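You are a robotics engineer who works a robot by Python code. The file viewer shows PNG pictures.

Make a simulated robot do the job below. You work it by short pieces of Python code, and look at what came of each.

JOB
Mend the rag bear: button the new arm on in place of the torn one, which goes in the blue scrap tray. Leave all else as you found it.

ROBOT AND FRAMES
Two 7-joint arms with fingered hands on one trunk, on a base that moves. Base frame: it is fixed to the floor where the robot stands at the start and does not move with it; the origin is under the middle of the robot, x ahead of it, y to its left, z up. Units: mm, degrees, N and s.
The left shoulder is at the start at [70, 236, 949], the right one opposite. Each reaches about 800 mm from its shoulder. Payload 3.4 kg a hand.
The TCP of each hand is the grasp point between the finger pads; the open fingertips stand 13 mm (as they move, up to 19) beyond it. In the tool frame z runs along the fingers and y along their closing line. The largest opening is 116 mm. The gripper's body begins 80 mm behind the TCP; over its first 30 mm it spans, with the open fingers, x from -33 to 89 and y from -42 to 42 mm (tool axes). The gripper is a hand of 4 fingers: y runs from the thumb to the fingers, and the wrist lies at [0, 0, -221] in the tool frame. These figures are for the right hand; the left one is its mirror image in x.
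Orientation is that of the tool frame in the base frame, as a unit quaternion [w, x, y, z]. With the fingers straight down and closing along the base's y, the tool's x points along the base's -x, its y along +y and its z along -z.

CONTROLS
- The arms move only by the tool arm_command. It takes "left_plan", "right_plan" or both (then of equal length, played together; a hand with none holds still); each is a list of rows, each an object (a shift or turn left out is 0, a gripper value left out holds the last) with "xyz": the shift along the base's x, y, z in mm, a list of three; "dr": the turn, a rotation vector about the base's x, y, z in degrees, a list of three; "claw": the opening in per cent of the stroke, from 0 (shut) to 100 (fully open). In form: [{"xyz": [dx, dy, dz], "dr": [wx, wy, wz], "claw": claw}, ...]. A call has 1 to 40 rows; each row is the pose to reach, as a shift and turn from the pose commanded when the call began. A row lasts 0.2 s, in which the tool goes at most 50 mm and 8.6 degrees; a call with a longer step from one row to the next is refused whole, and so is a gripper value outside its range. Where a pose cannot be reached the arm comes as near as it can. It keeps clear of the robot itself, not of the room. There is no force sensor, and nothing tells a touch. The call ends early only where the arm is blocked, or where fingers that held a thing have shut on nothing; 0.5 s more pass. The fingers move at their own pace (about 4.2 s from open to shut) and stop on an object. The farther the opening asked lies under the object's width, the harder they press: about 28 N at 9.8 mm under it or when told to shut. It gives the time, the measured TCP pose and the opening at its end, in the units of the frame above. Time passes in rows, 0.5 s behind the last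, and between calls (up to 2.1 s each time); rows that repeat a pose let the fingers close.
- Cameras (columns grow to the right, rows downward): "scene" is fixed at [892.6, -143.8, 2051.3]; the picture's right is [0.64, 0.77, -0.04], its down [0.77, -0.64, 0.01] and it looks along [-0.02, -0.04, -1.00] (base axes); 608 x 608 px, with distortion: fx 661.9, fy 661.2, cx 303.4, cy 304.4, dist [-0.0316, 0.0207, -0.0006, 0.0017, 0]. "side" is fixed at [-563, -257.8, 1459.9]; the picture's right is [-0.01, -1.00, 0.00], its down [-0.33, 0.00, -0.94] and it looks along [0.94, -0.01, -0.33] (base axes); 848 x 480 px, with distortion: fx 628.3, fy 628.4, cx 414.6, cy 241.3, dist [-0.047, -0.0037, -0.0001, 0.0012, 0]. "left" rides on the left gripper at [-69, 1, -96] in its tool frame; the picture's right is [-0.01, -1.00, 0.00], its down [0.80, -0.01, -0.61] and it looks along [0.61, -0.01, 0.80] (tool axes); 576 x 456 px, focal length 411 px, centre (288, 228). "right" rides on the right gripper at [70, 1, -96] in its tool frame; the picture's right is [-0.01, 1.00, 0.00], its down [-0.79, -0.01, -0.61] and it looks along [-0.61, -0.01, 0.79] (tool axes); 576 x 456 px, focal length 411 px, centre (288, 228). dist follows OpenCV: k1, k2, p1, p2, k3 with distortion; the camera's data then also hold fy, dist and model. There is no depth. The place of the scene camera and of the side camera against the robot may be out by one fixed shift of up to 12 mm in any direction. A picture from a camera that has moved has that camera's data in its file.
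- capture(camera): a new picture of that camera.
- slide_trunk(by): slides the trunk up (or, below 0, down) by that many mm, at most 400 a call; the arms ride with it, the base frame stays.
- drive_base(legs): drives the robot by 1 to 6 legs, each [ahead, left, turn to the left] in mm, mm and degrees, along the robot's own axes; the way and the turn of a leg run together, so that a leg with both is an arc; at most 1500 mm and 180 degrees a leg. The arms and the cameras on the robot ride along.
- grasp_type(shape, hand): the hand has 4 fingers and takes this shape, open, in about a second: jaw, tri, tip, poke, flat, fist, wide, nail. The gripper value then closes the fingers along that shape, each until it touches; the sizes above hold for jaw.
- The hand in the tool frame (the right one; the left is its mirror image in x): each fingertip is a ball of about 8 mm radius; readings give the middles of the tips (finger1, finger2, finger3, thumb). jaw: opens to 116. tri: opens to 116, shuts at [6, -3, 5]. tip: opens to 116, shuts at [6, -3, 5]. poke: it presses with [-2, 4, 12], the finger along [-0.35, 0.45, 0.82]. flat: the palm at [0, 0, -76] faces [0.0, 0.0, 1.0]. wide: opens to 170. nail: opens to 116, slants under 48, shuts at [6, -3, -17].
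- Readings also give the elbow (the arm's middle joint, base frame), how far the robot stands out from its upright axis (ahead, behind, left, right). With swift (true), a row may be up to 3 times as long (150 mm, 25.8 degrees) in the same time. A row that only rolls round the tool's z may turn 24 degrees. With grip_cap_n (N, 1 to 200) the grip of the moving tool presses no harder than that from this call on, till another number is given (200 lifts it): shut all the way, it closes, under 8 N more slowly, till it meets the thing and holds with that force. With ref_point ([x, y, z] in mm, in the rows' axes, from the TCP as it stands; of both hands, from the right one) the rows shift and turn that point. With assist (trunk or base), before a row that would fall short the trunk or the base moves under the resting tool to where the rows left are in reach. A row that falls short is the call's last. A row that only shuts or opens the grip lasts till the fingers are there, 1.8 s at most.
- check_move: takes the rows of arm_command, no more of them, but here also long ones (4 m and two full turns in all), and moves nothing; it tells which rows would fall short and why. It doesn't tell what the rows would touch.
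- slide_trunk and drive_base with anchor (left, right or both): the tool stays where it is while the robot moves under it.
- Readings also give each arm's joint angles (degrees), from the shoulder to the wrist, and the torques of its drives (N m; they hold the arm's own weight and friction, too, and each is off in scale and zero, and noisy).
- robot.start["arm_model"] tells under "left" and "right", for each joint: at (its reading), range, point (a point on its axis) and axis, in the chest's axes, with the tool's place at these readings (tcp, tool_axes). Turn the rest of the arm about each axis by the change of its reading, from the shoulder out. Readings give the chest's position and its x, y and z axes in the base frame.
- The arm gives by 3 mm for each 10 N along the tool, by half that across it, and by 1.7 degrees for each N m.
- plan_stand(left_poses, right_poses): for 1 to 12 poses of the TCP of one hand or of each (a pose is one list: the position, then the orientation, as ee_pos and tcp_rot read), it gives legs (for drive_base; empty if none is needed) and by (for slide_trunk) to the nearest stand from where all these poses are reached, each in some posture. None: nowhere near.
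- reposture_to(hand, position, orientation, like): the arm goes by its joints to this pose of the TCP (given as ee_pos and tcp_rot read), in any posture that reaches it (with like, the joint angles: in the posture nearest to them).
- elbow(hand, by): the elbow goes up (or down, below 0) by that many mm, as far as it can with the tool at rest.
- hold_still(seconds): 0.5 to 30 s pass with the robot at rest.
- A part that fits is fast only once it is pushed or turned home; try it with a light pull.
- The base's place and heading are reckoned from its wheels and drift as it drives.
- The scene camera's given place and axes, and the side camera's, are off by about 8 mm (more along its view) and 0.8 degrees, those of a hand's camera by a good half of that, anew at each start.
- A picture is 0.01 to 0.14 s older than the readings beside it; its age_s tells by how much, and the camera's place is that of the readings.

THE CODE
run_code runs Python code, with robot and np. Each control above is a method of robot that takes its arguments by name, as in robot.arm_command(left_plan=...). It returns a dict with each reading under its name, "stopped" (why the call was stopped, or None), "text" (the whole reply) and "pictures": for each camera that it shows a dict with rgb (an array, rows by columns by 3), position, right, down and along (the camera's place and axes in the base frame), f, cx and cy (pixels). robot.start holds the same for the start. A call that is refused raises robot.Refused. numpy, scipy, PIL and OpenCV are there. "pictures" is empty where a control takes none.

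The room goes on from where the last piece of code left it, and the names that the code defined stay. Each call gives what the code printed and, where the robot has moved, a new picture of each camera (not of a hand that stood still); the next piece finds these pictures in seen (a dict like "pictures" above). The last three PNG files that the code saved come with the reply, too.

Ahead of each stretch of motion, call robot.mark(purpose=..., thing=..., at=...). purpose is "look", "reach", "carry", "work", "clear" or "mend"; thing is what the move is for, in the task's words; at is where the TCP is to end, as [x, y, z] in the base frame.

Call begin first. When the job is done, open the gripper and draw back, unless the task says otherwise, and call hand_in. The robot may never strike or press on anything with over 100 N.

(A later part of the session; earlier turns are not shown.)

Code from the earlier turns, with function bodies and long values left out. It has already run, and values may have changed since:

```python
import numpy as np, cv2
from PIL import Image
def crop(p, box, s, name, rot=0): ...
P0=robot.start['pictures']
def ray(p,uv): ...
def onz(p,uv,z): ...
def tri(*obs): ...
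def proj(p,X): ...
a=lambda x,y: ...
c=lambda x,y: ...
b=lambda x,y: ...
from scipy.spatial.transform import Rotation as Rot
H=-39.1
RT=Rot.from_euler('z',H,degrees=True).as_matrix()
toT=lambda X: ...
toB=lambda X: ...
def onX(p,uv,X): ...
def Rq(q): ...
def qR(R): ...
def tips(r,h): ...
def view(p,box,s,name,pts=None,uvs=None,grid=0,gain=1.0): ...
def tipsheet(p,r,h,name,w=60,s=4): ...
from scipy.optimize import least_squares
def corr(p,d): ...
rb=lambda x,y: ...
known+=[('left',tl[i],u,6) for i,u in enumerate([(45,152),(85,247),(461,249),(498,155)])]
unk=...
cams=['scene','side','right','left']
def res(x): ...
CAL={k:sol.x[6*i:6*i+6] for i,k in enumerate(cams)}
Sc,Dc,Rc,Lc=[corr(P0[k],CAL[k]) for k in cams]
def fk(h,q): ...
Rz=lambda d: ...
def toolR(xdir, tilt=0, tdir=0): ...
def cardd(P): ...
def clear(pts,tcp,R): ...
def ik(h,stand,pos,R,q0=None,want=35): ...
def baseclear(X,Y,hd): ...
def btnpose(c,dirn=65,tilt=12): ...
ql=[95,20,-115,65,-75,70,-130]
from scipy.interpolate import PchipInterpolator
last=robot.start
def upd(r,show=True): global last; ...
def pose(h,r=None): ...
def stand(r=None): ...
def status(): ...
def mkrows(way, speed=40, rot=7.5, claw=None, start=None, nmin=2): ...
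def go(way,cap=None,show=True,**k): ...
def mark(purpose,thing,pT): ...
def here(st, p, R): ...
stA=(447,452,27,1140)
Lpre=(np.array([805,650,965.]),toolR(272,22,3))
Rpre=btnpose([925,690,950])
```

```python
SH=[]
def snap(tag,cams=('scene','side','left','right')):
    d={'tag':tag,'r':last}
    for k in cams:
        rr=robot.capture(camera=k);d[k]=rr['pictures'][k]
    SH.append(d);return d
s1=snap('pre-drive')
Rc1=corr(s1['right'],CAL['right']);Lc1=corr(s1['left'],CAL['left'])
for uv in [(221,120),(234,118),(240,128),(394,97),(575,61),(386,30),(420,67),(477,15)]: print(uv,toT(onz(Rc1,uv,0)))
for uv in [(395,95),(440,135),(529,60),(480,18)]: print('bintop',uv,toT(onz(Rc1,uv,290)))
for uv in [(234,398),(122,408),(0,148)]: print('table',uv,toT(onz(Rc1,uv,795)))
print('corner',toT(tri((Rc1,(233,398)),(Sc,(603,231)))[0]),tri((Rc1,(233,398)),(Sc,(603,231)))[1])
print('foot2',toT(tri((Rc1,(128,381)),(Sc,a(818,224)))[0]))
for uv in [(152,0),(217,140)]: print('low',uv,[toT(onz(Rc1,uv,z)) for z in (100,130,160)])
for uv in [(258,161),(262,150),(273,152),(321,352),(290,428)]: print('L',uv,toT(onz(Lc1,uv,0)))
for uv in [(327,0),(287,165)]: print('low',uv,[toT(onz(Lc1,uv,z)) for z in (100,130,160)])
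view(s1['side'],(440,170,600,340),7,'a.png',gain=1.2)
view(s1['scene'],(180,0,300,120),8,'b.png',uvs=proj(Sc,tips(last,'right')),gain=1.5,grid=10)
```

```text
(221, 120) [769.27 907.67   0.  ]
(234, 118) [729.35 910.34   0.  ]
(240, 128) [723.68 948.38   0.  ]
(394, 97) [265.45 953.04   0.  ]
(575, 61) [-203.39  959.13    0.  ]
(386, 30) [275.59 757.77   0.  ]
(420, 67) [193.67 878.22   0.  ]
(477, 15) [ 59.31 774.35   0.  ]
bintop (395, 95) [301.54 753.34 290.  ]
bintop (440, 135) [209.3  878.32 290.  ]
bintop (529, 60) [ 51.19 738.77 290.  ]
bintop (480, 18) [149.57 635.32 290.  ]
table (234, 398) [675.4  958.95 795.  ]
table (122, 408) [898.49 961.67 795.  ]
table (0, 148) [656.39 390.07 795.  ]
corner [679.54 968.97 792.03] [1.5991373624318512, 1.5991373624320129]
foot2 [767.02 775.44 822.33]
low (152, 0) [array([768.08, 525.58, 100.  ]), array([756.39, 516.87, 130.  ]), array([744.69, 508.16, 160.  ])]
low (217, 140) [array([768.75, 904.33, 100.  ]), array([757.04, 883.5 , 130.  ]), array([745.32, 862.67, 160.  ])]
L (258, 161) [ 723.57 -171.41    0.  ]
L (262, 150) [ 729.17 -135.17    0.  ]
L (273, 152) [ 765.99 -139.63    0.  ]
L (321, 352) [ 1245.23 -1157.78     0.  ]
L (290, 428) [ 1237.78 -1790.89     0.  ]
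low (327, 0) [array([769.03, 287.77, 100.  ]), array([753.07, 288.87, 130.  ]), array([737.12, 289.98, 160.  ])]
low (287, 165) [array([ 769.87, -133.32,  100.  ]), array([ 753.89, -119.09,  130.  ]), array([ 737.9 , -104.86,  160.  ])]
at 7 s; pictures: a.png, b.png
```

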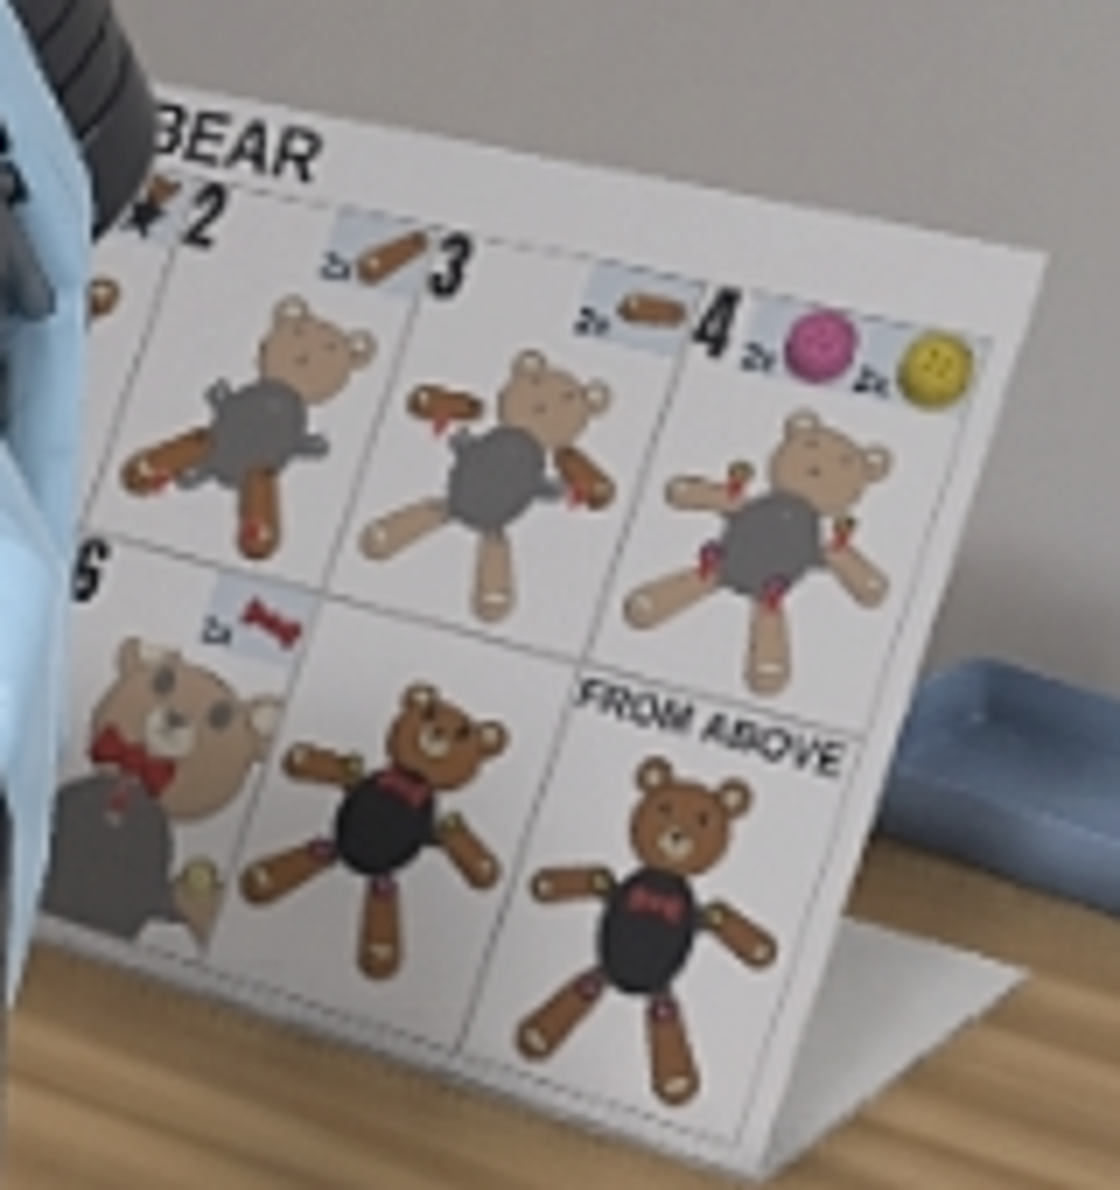

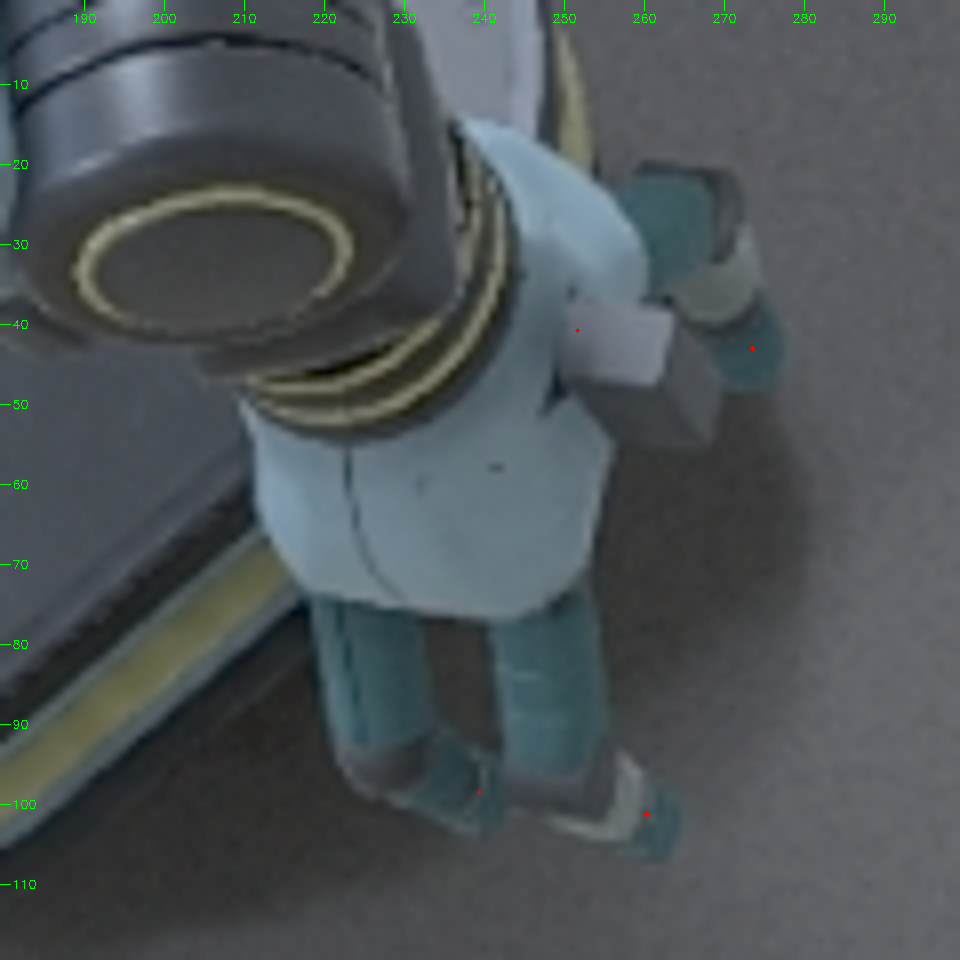

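```python
def leg(c,st,arc=True):
    d=Rz(c[2]).T@np.array([st[0]-c[0],st[1]-c[1],0]);th=st[2]-c[2]
    if arc: d=Rz(-th/2)@d/np.sinc(np.radians(th/2)/np.pi)
    return [float(d[0]),float(d[1]),float(th)]
mark('reach','yellow button on the torn arm',Rpre[0])
lg=leg(stand(),(370,375,27));print(lg)
upd(robot.drive_base(legs=[lg]))
s2=snap('drive1')
```

```text
[515.0528003209484, 116.62624654288504, -11.899999999999999]
t 11.1 stand [ 364.29  375.3    26.8  1138.3 ]
  left [724.8 570.4 965.6] xdir -88.4 z [ 0.38  0.02 -0.93] w 81.5 elbow [ 481.  804. 1272.] q [ 123.   25. -112.  124.  -91.   61.   73.]
  right [852.3 626.9 960.8] xdir -115.2 z [ 0.09  0.19 -0.98] w 80.3 elbow [ 781.  289. 1230.] q [ 112.   12. -114.   78.  -69.   66.  112.]
at 11 s; pictures: scene, right, left, side
```

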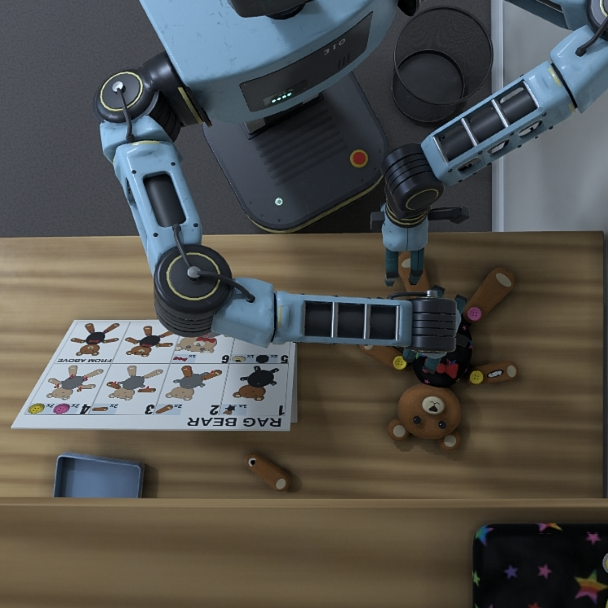

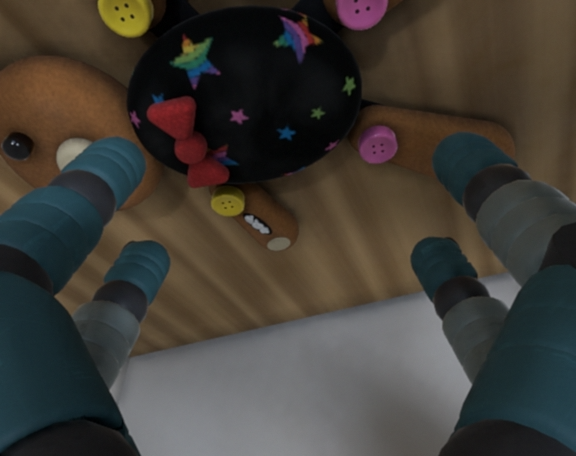

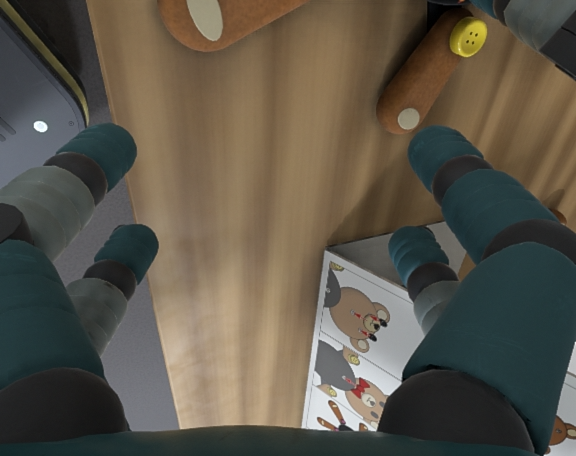

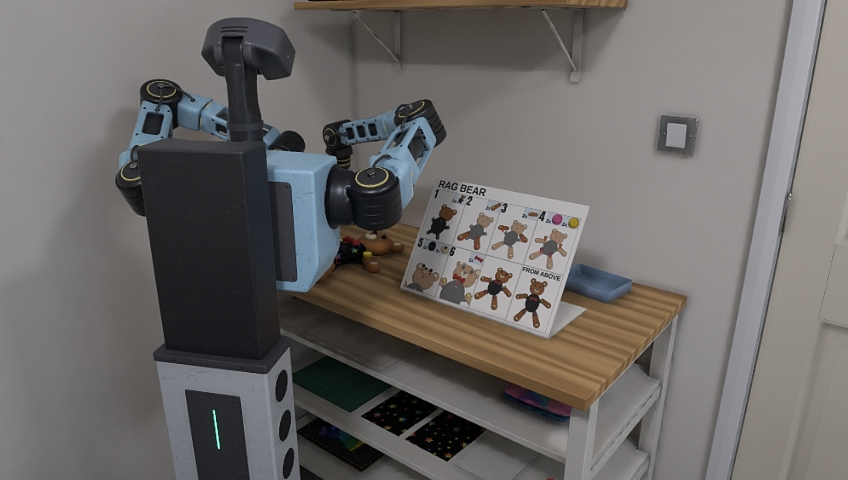

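```python
def basecheck(red,led):
    c=stand();o=[]
    for X0,uv in (([31.92,181.45,247.57],red),([183.97,-6.56,247.58],led)):
        if uv is None: continue
        P=Rz(c[2]-38.9)@(np.array(X0)-[1.89,-2.33,0])+[c[0],c[1],0]
        o.append(toT(onz(Sc,uv,247.6))-P)
    return o
dr_=basecheck((358.8,158.3),(278.6,201.2));print(dr_)
print(toT(onz(corr(s2['right'],CAL['right']),(228,204),824.3)),toT(onz(corr(s2['left'],CAL['left']),(472,38),824.3)))
if np.abs(np.mean(dr_,0)).max()<12:
    upd(robot.drive_base(legs=[leg(stand(),(447,450,stand()[2]))]))
    s3=snap('standA')
```

```text
[array([-3.49,  1.65,  0.03]), array([-1.64,  0.47,  0.02])]
[949.53 724.1  824.3 ] [924.46 580.81 824.3 ]
t 13.2 stand [ 451.94  455.03   26.8  1137.3 ]
  left [810.5 646.7 965.3] xdir -88.4 z [ 0.38  0.02 -0.93] w 81.5 elbow [ 564.  879. 1268.] q [ 123.   25. -112.  124.  -91.   61.   73.]
  right [938.1 701.7 959.5] xdir -115.5 z [ 0.09  0.19 -0.98] w 80.3 elbow [ 864.  360. 1234.] q [ 112.   12. -114.   78.  -69.   66.  112.]
at 13 s; pictures: scene, right, left, side
```

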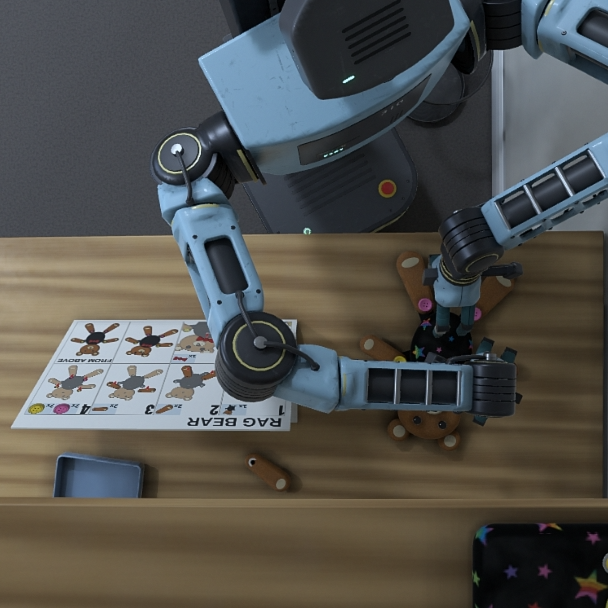

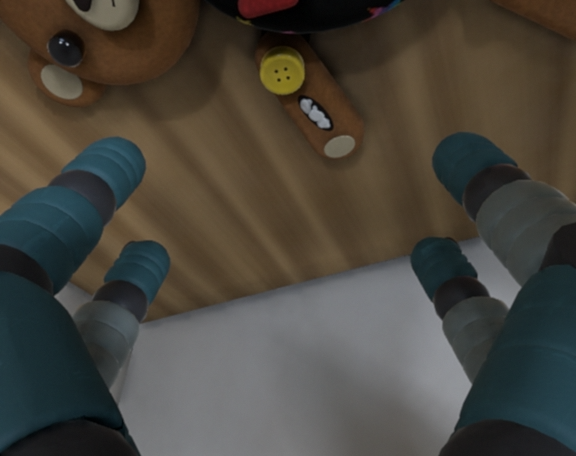

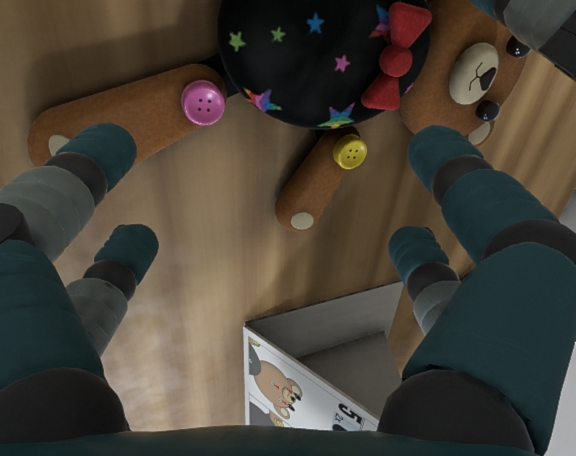

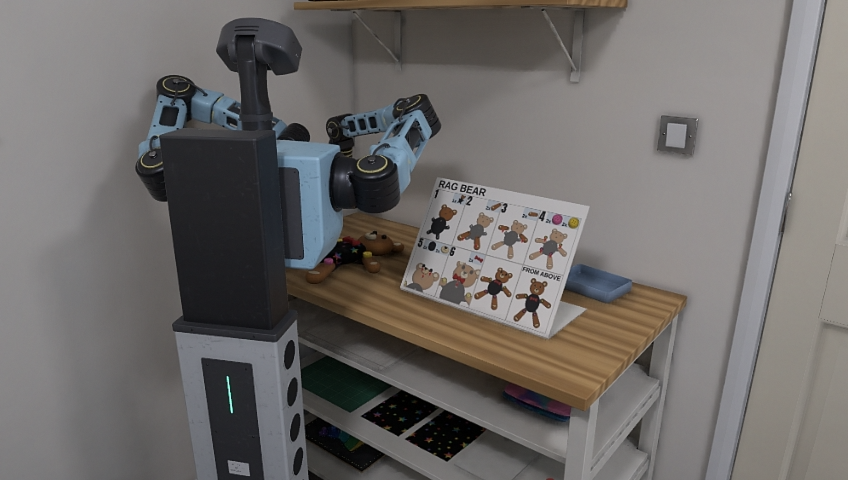

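```python
from scipy import ndimage as ndi
def blob(p,uv,w=16,frac=.5):
    im=p['rgb'].astype(float);x,y=int(round(uv[0])),int(round(uv[1]))
    x0,y0=max(0,x-w),max(0,y-w);sub=im[y0:y+w+1,x0:x+w+1]
    sub=cv2.resize(sub,None,fx=4,fy=4,interpolation=cv2.INTER_CUBIC)
    cx,cy=(x-x0)*4+2,(y-y0)*4+2;col=sub[cy-4:cy+5,cx-4:cx+5].mean((0,1))
    d=np.linalg.norm(sub-col,axis=2);edge=np.median(np.r_[d[0],d[-1],d[:,0],d[:,-1]])
    lab,_=ndi.label(d<edge*frac);m=ndi.binary_fill_holes(lab==lab[cy,cx]);yy,xx=np.nonzero(m)
    return np.array([x0+(xx.mean()+.5)/4-.5,y0+(yy.mean()+.5)/4-.5])
def holes(p,uv,w=9,sg=1.0):
    g=p['rgb'].astype(float).sum(2);d=ndi.gaussian_filter(g,sg*2.5)-ndi.gaussian_filter(g,sg)
    mx=(d==ndi.maximum_filter(d,3));yy,xx=np.nonzero(mx);k=np.hypot(xx-uv[0],yy-uv[1])<=w
    xx,yy=xx[k],yy[k];o=np.argsort(-d[yy,xx])[:4];out=[]
    for x,y in zip(xx[o],yy[o]):
        out.append([x+.5*(d[y,x-1]-d[y,x+1])/(d[y,x-1]-2*d[y,x]+d[y,x+1]),y+.5*(d[y-1,x]-d[y+1,x])/(d[y-1,x]-2*d[y,x]+d[y+1,x])])
    return np.array(out)
OBS=[]  # (snapshot, camera, name, uv)
def add(s,k,blobs={},btns={}):
    ims=[]
    for n,v in blobs.items():
        u=blob(s[k],v[:2],v[2] if len(v)>2 else 16);OBS.append((s,k,n,u));ims.append((u,[u]))
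    for n,v in btns.items():
        hs=holes(s[k],v[:2],*v[2:]);OBS.append((s,k,n,hs.mean(0)));ims.append((hs.mean(0),hs))
    return [view(s[k],(int(u[0])-25,int(u[1])-25,int(u[0])+25,int(u[1])+25),4,None,uvs=U,gain=1.3) for u,U in ims]
def sheet(ims,name,n=7):
    ims=ims+[np.zeros_like(ims[0])]*(-len(ims)%n)
    Image.fromarray(np.vstack([np.hstack(ims[i:i+n]) for i in range(0,len(ims),n)])).save(name)
s0={'tag':'start','r':robot.start,**P0}
I=add(s0,'scene',{'spink':(*a(495,574),6),'sblue':(*a(556,518),6),'sg1':(*a(542,459),5),'sg2':(*a(528,400),4),'pawt':(*a(857,681),8),'pawg':(*a(144,546),8),'earL':(*a(549,1028),9)})
I+=add(s2,'right',{'spink':(239,116),'sblue':(286,133),'sg1':(318,113),'sg2':(349,85,13),'pawt':(279,243)},{'yt':(228,205,6,.8),'p2':(378,148,8),'yg':(124,15,9)})
I+=add(s2,'left',{'pawg':(408,119)},{'yg':(472,38,9)})
I+=add(s3,'right',{'pawt':(339,146,20),'earL':(61,82,26)},{'yt':(282,74,10)})
I+=add(s3,'left',{'spink':(342,63),'sblue':(316,22),'sg1':(278,35),'sg2':(236,41,14),'pawg':(302,220)},{'yg':(352,154,7),'p1':(203,105,10)})
sheet(I,'a.png')
view(s3['right'],(220,0,400,180),6,'b.png',gain=1.6,grid=20)
view(s2['left'],(360,0,520,150),7,'c.png',gain=1.6,grid=20)
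```

```text
at 13 s; pictures: a.png, b.png, c.png
```

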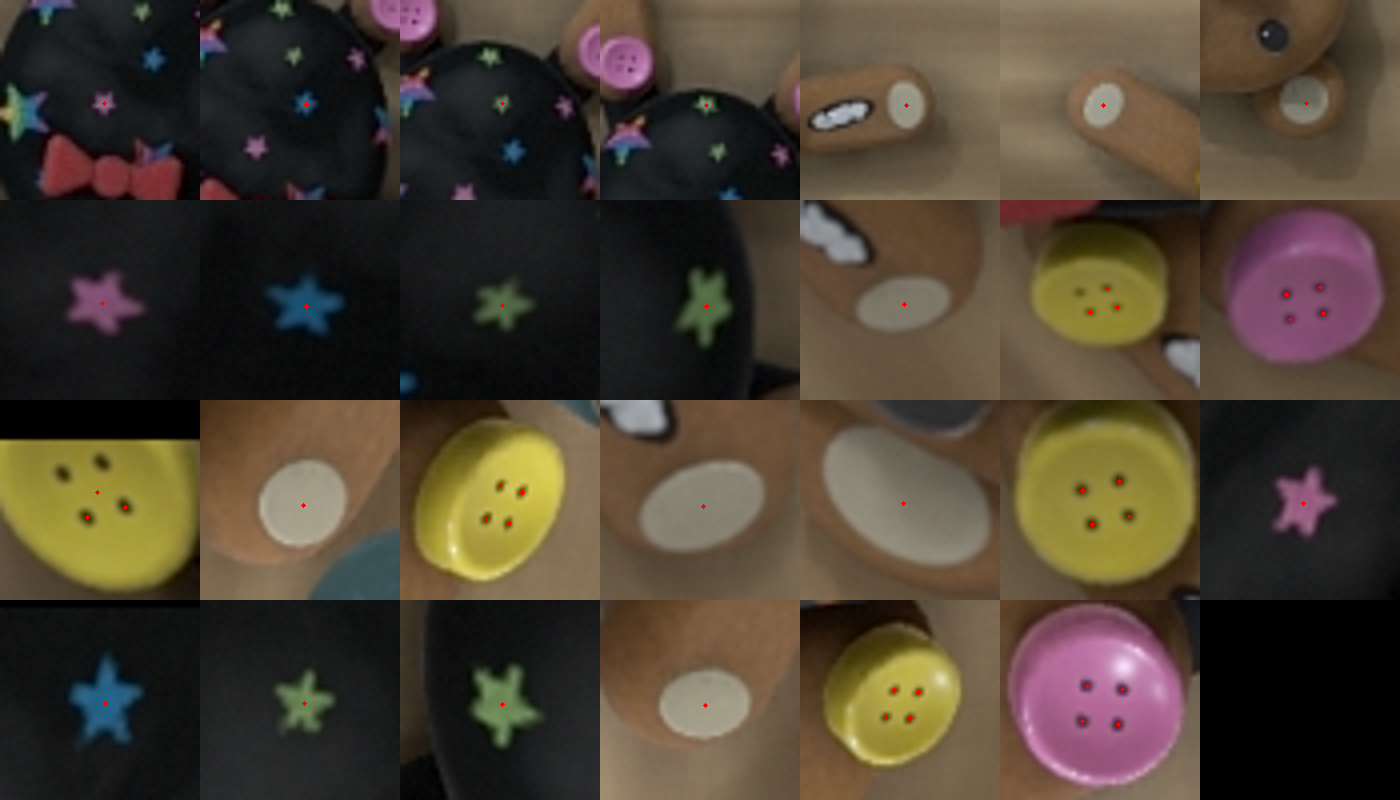

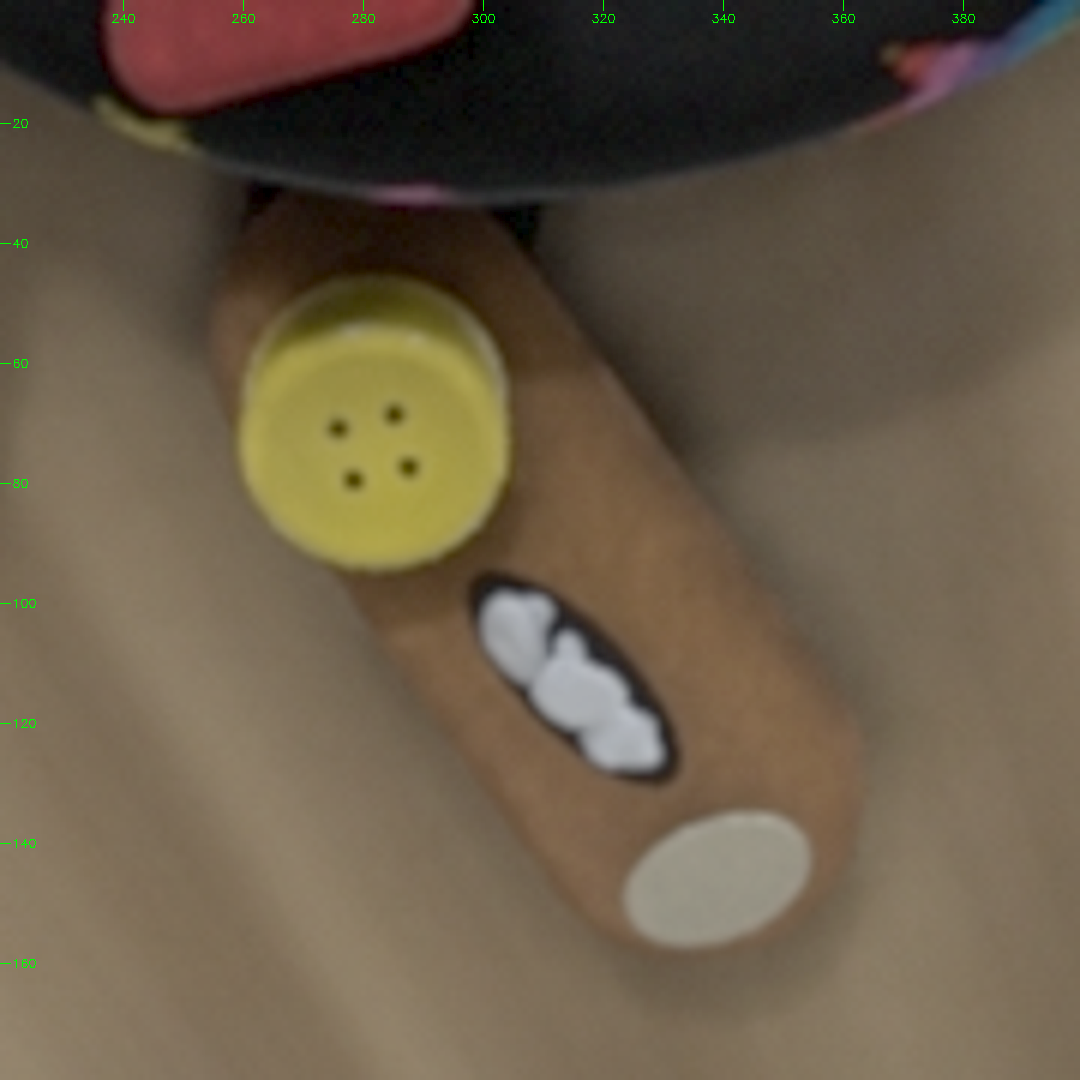

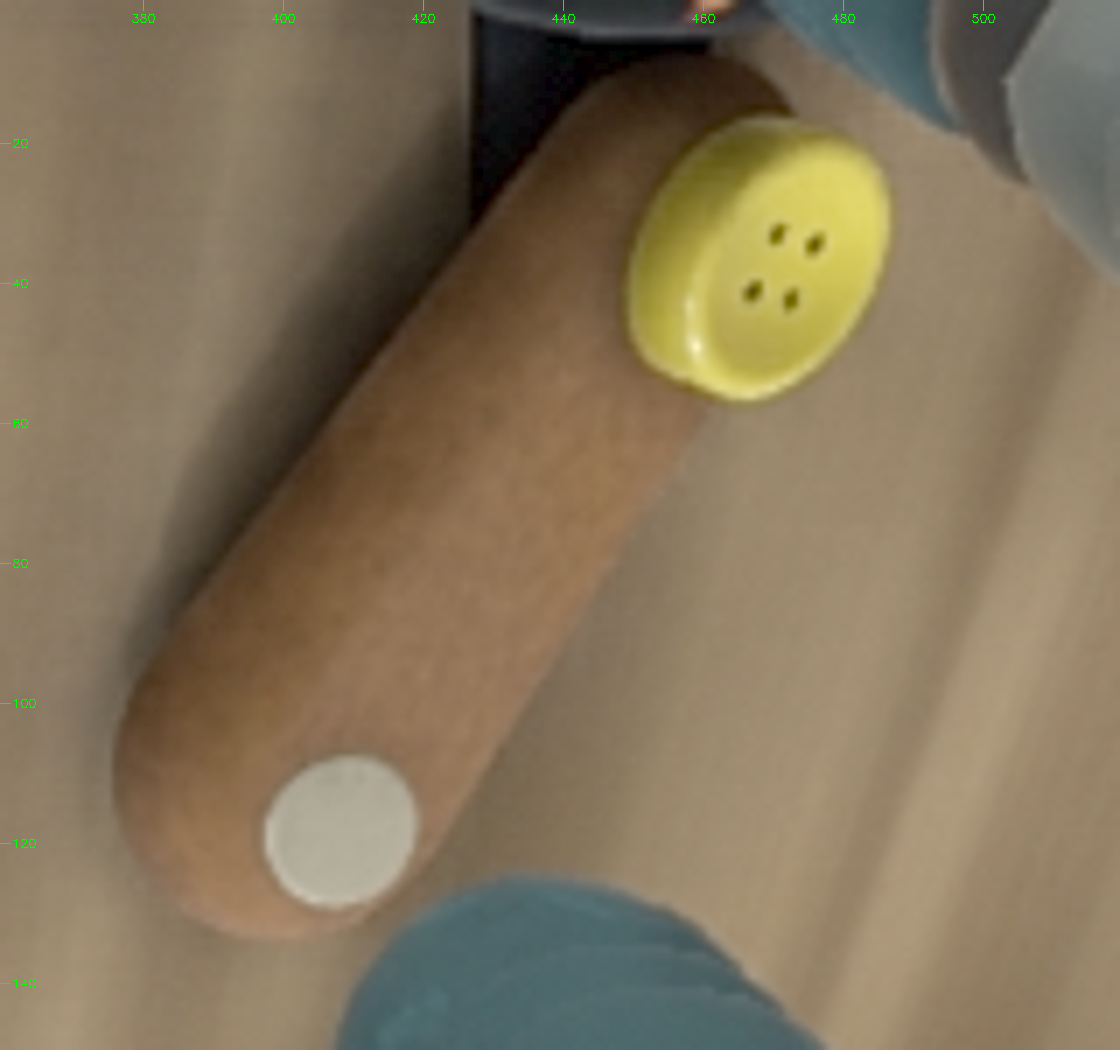

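```python
for i,(s,k,n,u) in enumerate(OBS):
    if s is s2 and k=='right' and n=='yt': OBS[i]=(s,k,n,np.floor(u)-25+np.array([98.25,99.75])/4-.5+.125)
    if s is s2 and k=='right' and n=='yg': OBS[i]=(s,k,n,np.floor(u)-25+np.array([94.5,89.75])/4-.5+.125)
def sph(p,C,r,n=40):
    v=C-p['position'];d=np.linalg.norm(v);v/=d;e1=np.cross(v,[0.1,0.2,1]);e1/=np.linalg.norm(e1);e2=np.cross(v,e1)
    t=np.linspace(0,2*np.pi,n,endpoint=False);rr=r*np.sqrt(1-r*r/d/d)
    return proj(p,C-v*r*r/d+rr*(np.cos(t)[:,None]*e1+np.sin(t)[:,None]*e2))
def ntips(r,h):
    w=r[h+'_grip_width']/2+8;sg=1 if h=='right' else -1;z=np.mean(np.array(r[h+'_fingertips'])[:,2])
    return np.array(r[h+'_ee_pos'])+np.array([[19*sg,w,z],[-19*sg,w,z],[-19*sg,-w,z],[19*sg,-w,z]])@Rq(r[h+'_tcp_rot']).T
def tipsheet(s,h,name,w=50,sc=5):
    p=corr(s[h],CAL[h]);ims=[]
    for C in ntips(s['r'],h):
        u=proj(p,C)[0];x0=int(u[0]-w);y0=int(u[1]-w)
        ims.append(view(p,(x0,y0,x0+2*w,y0+2*w),sc,None,uvs=list(sph(p,C,8))+[u],grid=20,gain=1.5))
    sheet(ims,name,2)
tipsheet(s3,'right','a.png');tipsheet(s2,'left','b.png')
for s in (s0,s1,s2,s3):
    for h in('left','right'):
        Rt=Rq(s['r'][h+'_tcp_rot']);print(h,Rt.T@(s[h]['position']-s['r'][h+'_ee_pos']),1000*Rt.T@s[h]['along'],1000*Rt.T@s[h]['right'])
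```

```text
left [-70.01  -1.8  -95.34] [605.81  -4.5  795.61] [   -7.6  -1000.       0.08]
right [ 67.79  -0.3  -96.46] [-607.79   -6.    794.19] [ -10.3  1000.     -0.32]
left [-67.73   1.3  -96.47] [607.64  -3.49 794.22] [  -7.81 -999.95    1.61]
right [ 69.37  -2.44 -96.15] [-606.12   -4.55  795.37] [  -8.3  1000.     -0.64]
left [-69.19   1.02 -95.76] [606.09  -8.64 795.33] [ -12.52 -999.95   -1.26]
right [ 69.51   0.15 -95.65] [-608.1    -6.88  793.78] [-10.35 999.98   0.83]
left [-67.52   1.53 -95.45] [606.7   -7.94 794.94] [ -11.8  -999.88   -0.97]
right [ 69.49   0.02 -96.13] [-607.31   -3.69  794.47] [ -7.6  999.99  -1.12]
at 13 s; pictures: a.png, b.png
```

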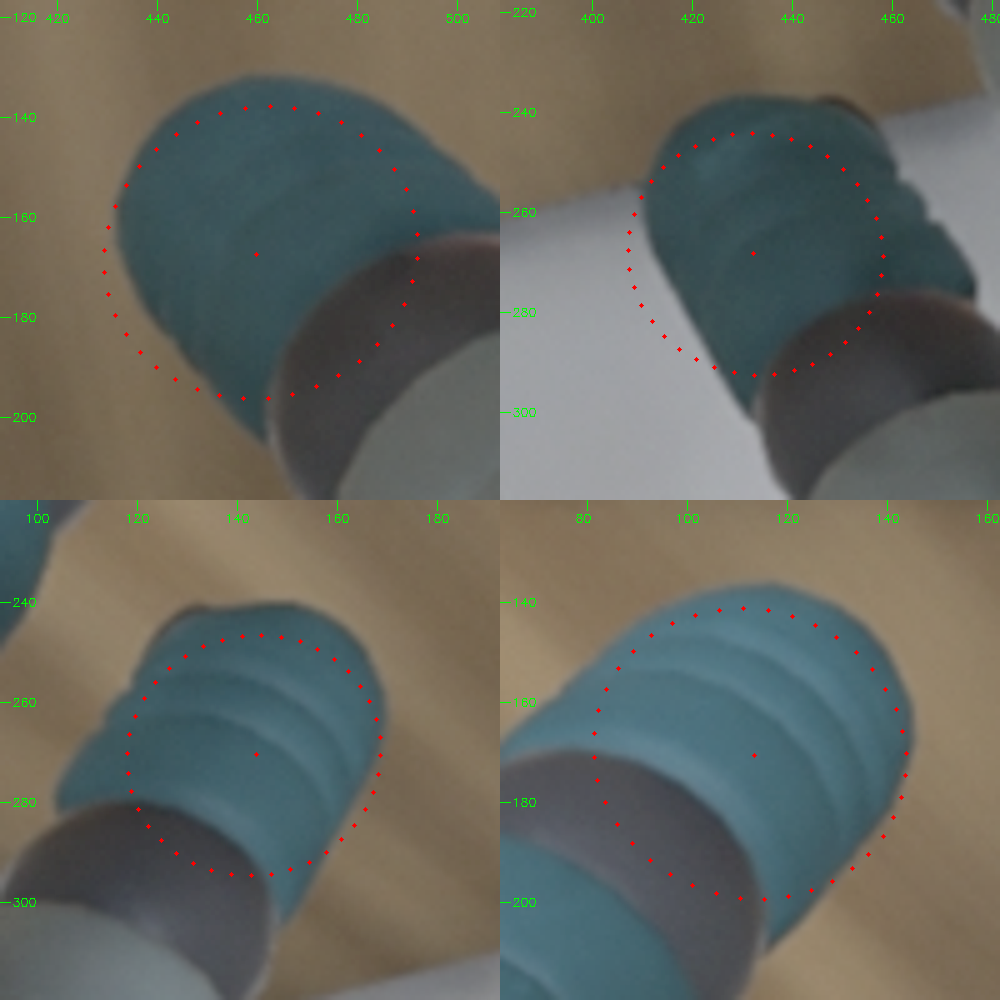

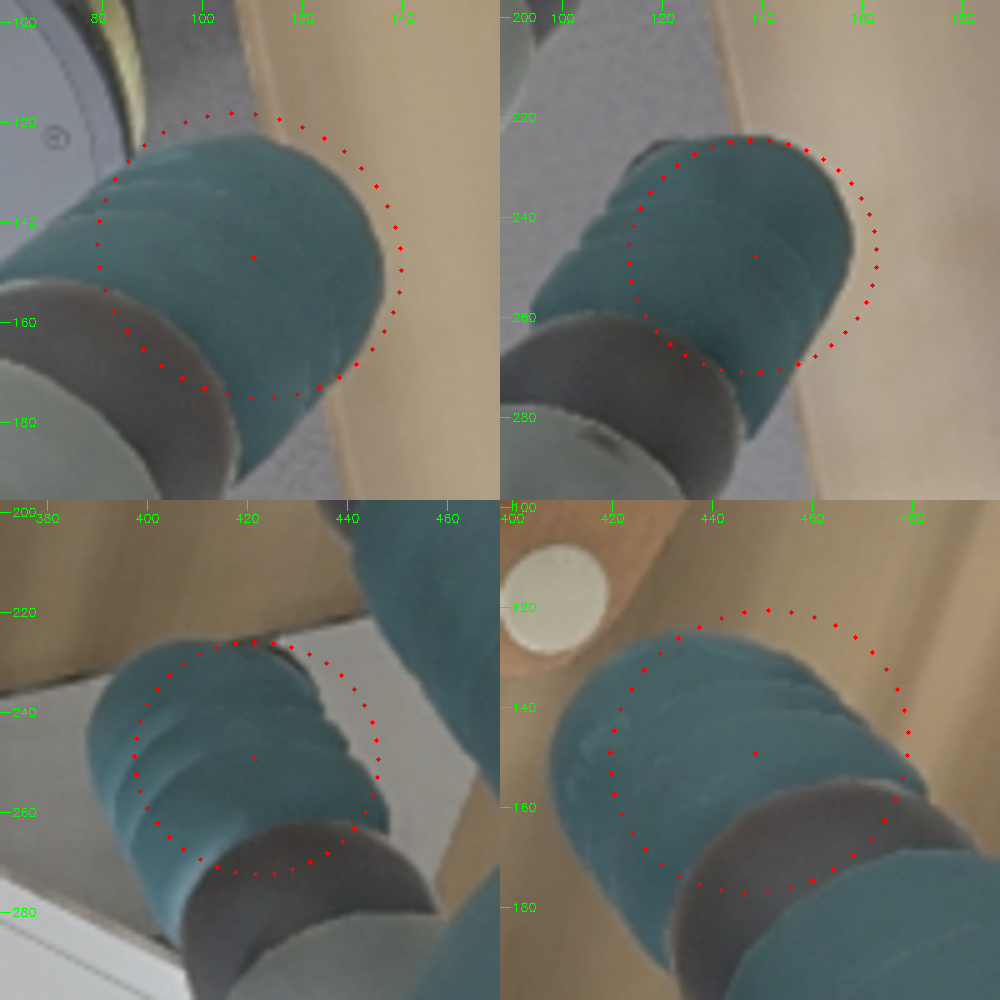

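```python
def orth(rt,al):
    al=np.array(al,float);al/=np.linalg.norm(al);rt=np.array(rt,float);rt-=al*(rt@al);rt/=np.linalg.norm(rt);return np.stack([rt,np.cross(al,rt),al],1)
MN={'right':(np.array([69.6,0.6,-96.]),orth([-.009,1,0],[-.6073,-.0055,.7945])),'left':(np.array([-68.8,.9,-95.8]),orth([-.01,-1,0],[.6066,-.0061,.795]))}
rv=lambda d:cv2.Rodrigues(np.radians(np.array(d,float)))[0]
def tool(s,h):
    # tool pose in the table frame, mean of the TCP reading and the camera reading
    p1,R1=pose(h,s['r']);C=RT.T@orth(s[h]['right'],s[h]['along']);R2=C@MN[h][1].T
    R=Rot.from_matrix([R1,R2]).mean().as_matrix();p2=toT(s[h]['position'])-R@MN[h][0]
    return (p1+p2)/2,R
def mount(h,d): return MN[h][0]+MN[h][1]@d[:3],MN[h][1]@rv(d[3:])
def mk(p,o,C):
    q=dict(p);q['position']=o;q['right'],q['down'],q['along']=C.T;return q
def camT(s,k,cal=None):
    d=(cal or CAL)[k]
    if k in('scene','side'):
        C=RT.T@orth(s[k]['right'],s[k]['along']);return mk(s[k],toT(s[k]['position'])+C@d[:3],C@rv(d[3:]))
    if k+'T' not in s: s[k+'T']=tool(s,k)
    p,R=s[k+'T'];o,C=mount(k,d);return mk(s[k],p+R@o,R@C)
def camtool(s,h): return mk(s[h],*mount(h,CAL[h]))
SIL=[('right',81,4.3,[(432,131.5),(410.3,236.5),(169.7,240),(145.3,136.5)]),('left',81,4.3,[(136.3,122.7),(158.2,223.5),(387.8,226),(407.5,124.7)]),
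('right',115.8,5,[(492.5,129.5),(461,234.7),(120,239.7),(84.5,136.7)]),('left',115.8,5,[(77.7,122),(109.7,222.5),(437.5,225.7),(465.7,125.3)])]
for n,dd in unk.items():
    for k,u in dd.items():
        if not(n=='pawg' and k=='scene'): OBS.append((s0,k,n,np.array(u,float)))
OBS+=[(s2,'left','cbl',np.array([325.5,248.])),(s3,'left','cbl',np.array([244.5,322.5]))]
s0['st']=s1['st']=0;s2['st']=1;s3['st']=2
KN=[(s0,k,toT(X),u) for k,X,u,sg in known if k in('scene','side')]+[(s1,'scene',toT(ntips(s1['r'],'right')[i]),u) for i,u in((1,(273,43.5)),(2,(260.5,102.3)))]
def BA(obs):
    names=sorted({o[2] for o in obs if sum(q[2]==o[2] for q in obs)>1});obs=[o for o in obs if o[2] in names]
    sts=sorted({o[0]['st'] for o in obs}-{0});vs=sorted({(id(o[0]),o[1]) for o in obs if o[1] in('left','right')})
    i1=27;i2=i1+6*len(sts);i3=i2+6*len(vs)
    x0=np.concatenate([np.concatenate([CAL[k] for k in cams]),np.zeros(i3-24)]+[tri(*[(camT(o[0],o[1]),o[3]) for o in obs if o[2]==n])[0] for n in names])
    G={}
    for o in obs:G.setdefault((id(o[0]),o[1]),[]).append(o)
    def f(x):
        cal={k:x[6*i:6*i+6] for i,k in enumerate(cams)};out=[];P=x[i3:].reshape(-1,3)
        for key,g in G.items():
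            s,k=g[0][:2];cm=camT(s,k,cal);X=P[[names.index(o[2]) for o in g]]
            if k in('left','right'):
                if s['st']:
                    d=x[i1+6*sts.index(s['st']):][:6];c0=np.r_[stand(s['r'])[:2],900];X=(X-c0)@rv(d[3:]).T+c0+d[:3]
                d=x[i2+6*vs.index(key):][:6];c0=s[k+'T'][0];X=(X-c0)@rv(d[3:]).T+c0+d[:3]
            out.append(((proj(cm,X)-[o[3] for o in g])/np.array([[1.5 if o[2][0]=='c' else .5] for o in g])).ravel())
        for s,k,X,u in KN:out.append((proj(camT(s,k,cal),X)[0]-u)/1.2)
        dz,dw,rho=x[24:27]
        for h,w,z,U in SIL:
            o,C=mount(h,cal[h]);sg=1 if h=='right' else -1;y=w/2+8+dw
            T=(np.array([[19*sg,y,z+dz],[-19*sg,y,z+dz],[-19*sg,-y,z+dz],[19*sg,-y,z+dz]])-o)@C;r_=8+rho
            ui=288+411*np.tan(np.arctan2(T[:,0],T[:,2])-np.sign(T[:,0])*np.arcsin(r_/np.hypot(T[:,0],T[:,2])))
            vt=228+411*np.tan(np.arctan2(T[:,1],T[:,2])-np.arcsin(r_/np.hypot(T[:,1],T[:,2])))
            out.append((np.c_[ui,vt]-U).ravel()/1.5)
        out+=[x[:24]/np.array([8,8,12,.6,.6,.6]*2+[3,3,4,.35,.35,.35]*2),x[24:27]/[1,.5,.5],(x[i1:i2].reshape(-1,6)/[6,6,.2,.02,.02,.5]).ravel(),(x[i2:i3].reshape(-1,6)/[.6,.6,.6,.1,.1,.1]).ravel()]
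        return np.concatenate(out)
    so=least_squares(f,x0,loss='soft_l1',f_scale=2);x=so.x
    cal={k:x[6*i:6*i+6] for i,k in enumerate(cams)};P=dict(zip(names,x[i3:].reshape(-1,3)));DR=dict(zip(sts,x[i1:i2].reshape(-1,6)))
    sd=np.sqrt(np.diag(np.linalg.inv(so.jac.T@so.jac)))
    print('cost',so.cost,len(so.fun)-len(x),'nuis',x[24:27]);[print(k,cal[k],sd[6*i:6*i+6]) for i,k in enumerate(cams)];print(DR)
    i=0
    for g in G.values():
        for o in g:
            if np.abs(so.fun[i:i+2]).max()>2.5:print('res',o[0]['tag'],o[1],o[2],so.fun[i:i+2])
            i+=2
    return cal,P,DR
CAL,PT,DR=BA(OBS)
def cur(X,s):
    d=DR[s['st']];c0=np.r_[stand(s['r'])[:2],900];return (X-c0)@rv(d[3:]).T+c0+d[:3]
for n in PT:print(n,PT[n],cur(PT[n],s3))
```

```text
cost 25.82277747657155 111 nuis [ 0.5   0.08 -0.35]
scene [-0.69 -0.74 16.82 -0.88  0.65  0.51] [5.67 4.55 3.94 0.23 0.28 0.18]
side [-3.45 15.35 -2.63 -0.1  -0.44 -0.08] [4.37 4.02 3.96 0.16 0.19 0.19]
right [ 0.02 -2.86 -4.82 -0.28 -0.13  0.26] [0.56 0.79 0.96 0.15 0.2  0.14]
left [  5.55   0.24 -11.76  -0.65  -0.15   0.03] [0.67 0.93 0.99 0.24 0.23 0.14]
{1: array([ 4.11, -0.74,  0.05,  0.  , -0.  , -0.21]), 2: array([ 6.5 ,  0.1 , -0.03, -0.  ,  0.  , -0.36])}
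cbl [836.7  399.19 801.23] [842.84 396.89 801.18]
cbr [829.81 -22.26 805.3 ] [833.34 -24.5  805.26]
ctr [ 982.16  -23.52 1063.4 ] [ 985.69  -26.7  1063.36]
earL [1062.09  677.47  823.74] [1069.96  673.78  823.68]
foot1 [733.46 608.02 825.2 ] [740.9  606.37 825.15]
led [184.01  -4.61 253.52] [187.64  -2.86 253.5 ]
p1 [810.41 633.9  829.63] [818.01 631.76 829.58]
p2 [828.26 722.43 830.65] [836.41 720.18 830.6 ]
pawg [880.96 530.85 825.19] [887.92 528.28 825.14]
pawt [933.52 788.87 825.56] [942.08 785.97 825.51]
red [ 33.11 183.65 256.4 ] [ 37.91 186.34 256.39]
sblue [872.1  677.59 842.79] [879.97 675.07 842.74]
sg1 [850.39 672.91 842.76] [858.23 670.53 842.71]
sg2 [829.49 669.11 835.1 ] [837.31 666.86 835.05]
spink [891.29 655.37 842.79] [899.03 652.73 842.74]
yg [915.46 586.81 830.41] [922.77 584.03 830.36]
yt [943.2  724.28 831.22] [951.36 721.32 831.16]
at 13 s; pictures: none, as the robot has not moved
```

```python
def circ(c,r,z=None,n=36):
    t=np.linspace(0,2*np.pi,n,endpoint=False);return np.c_[c[0]+r*np.cos(t),c[1]+r*np.sin(t),np.full(n,c[2] if z is None else z)]
def btnview(s,k,cn,w=35,sc=7,r=12.3,dz=(.5,-9)):
    p=camT(s,k);u=proj(p,cn)[0].astype(int)
    return view(p,(u[0]-w,u[1]-w,u[0]+w,u[1]+w),sc,None,pts=np.vstack([circ(cn,r,cn[2]+d) for d in dz]),gain=1.4)
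sheet([btnview(s,k,cur(PT[n],s)) for s,k,n in [(s2,'left','yg'),(s3,'left','yg'),(s2,'right','yt'),(s3,'right','yt'),(s2,'right','p2'),(s3,'left','p1')]],'a.png',3)
def armpts(hc,pc,z1,z2,r1=13,r2=17.5):
    return np.vstack([circ(hc,r1,z1),circ(pc,r2,z2)])
view(camT(s2,'left'),(360,0,520,150),7,'b.png',pts=armpts(cur(PT['yg'],s2),cur(PT['pawg'],s2),811,811),gain=1.8)
view(camT(s3,'right'),(220,0,400,180),6,'c.png',pts=armpts(cur(PT['yt'],s3),cur(PT['pawt'],s3),811,811),gain=1.8)
# table height from the card foot's edge and the wood grain
def planeimg(p,z,X0,Y0,w,h):
    g=np.stack(np.meshgrid(np.arange(X0,X0+w),np.arange(Y0,Y0+h),[z],indexing='ij'),-1).reshape(-1,3).astype(float)
    return g
def samp(s,k,G,shape):
    U=proj(camT(s,k),cur(G,s) if k in('left','right') else G).astype(np.float32).reshape(*shape,2)
    return cv2.remap(s[k]['rgb'].astype(np.float32).mean(2),U[...,0],U[...,1],cv2.INTER_LINEAR)
for z in range(790,808,2):
    G=planeimg(None,z,730,420,100,110);A=[samp(s,'left',G,(100,110)) for s in(s2,s3)];A=[ndi.gaussian_filter(x,1)-ndi.gaussian_filter(x,8) for x in A]
    print(z,np.corrcoef(A[0].ravel(),A[1].ravel())[0,1].round(3))
```

```text
790 0.168
792 0.18
794 0.192
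796 0.201
798 0.206
800 0.207
802 0.205
804 0.2
806 0.194
at 13 s; pictures: a.png, b.png, c.png
```

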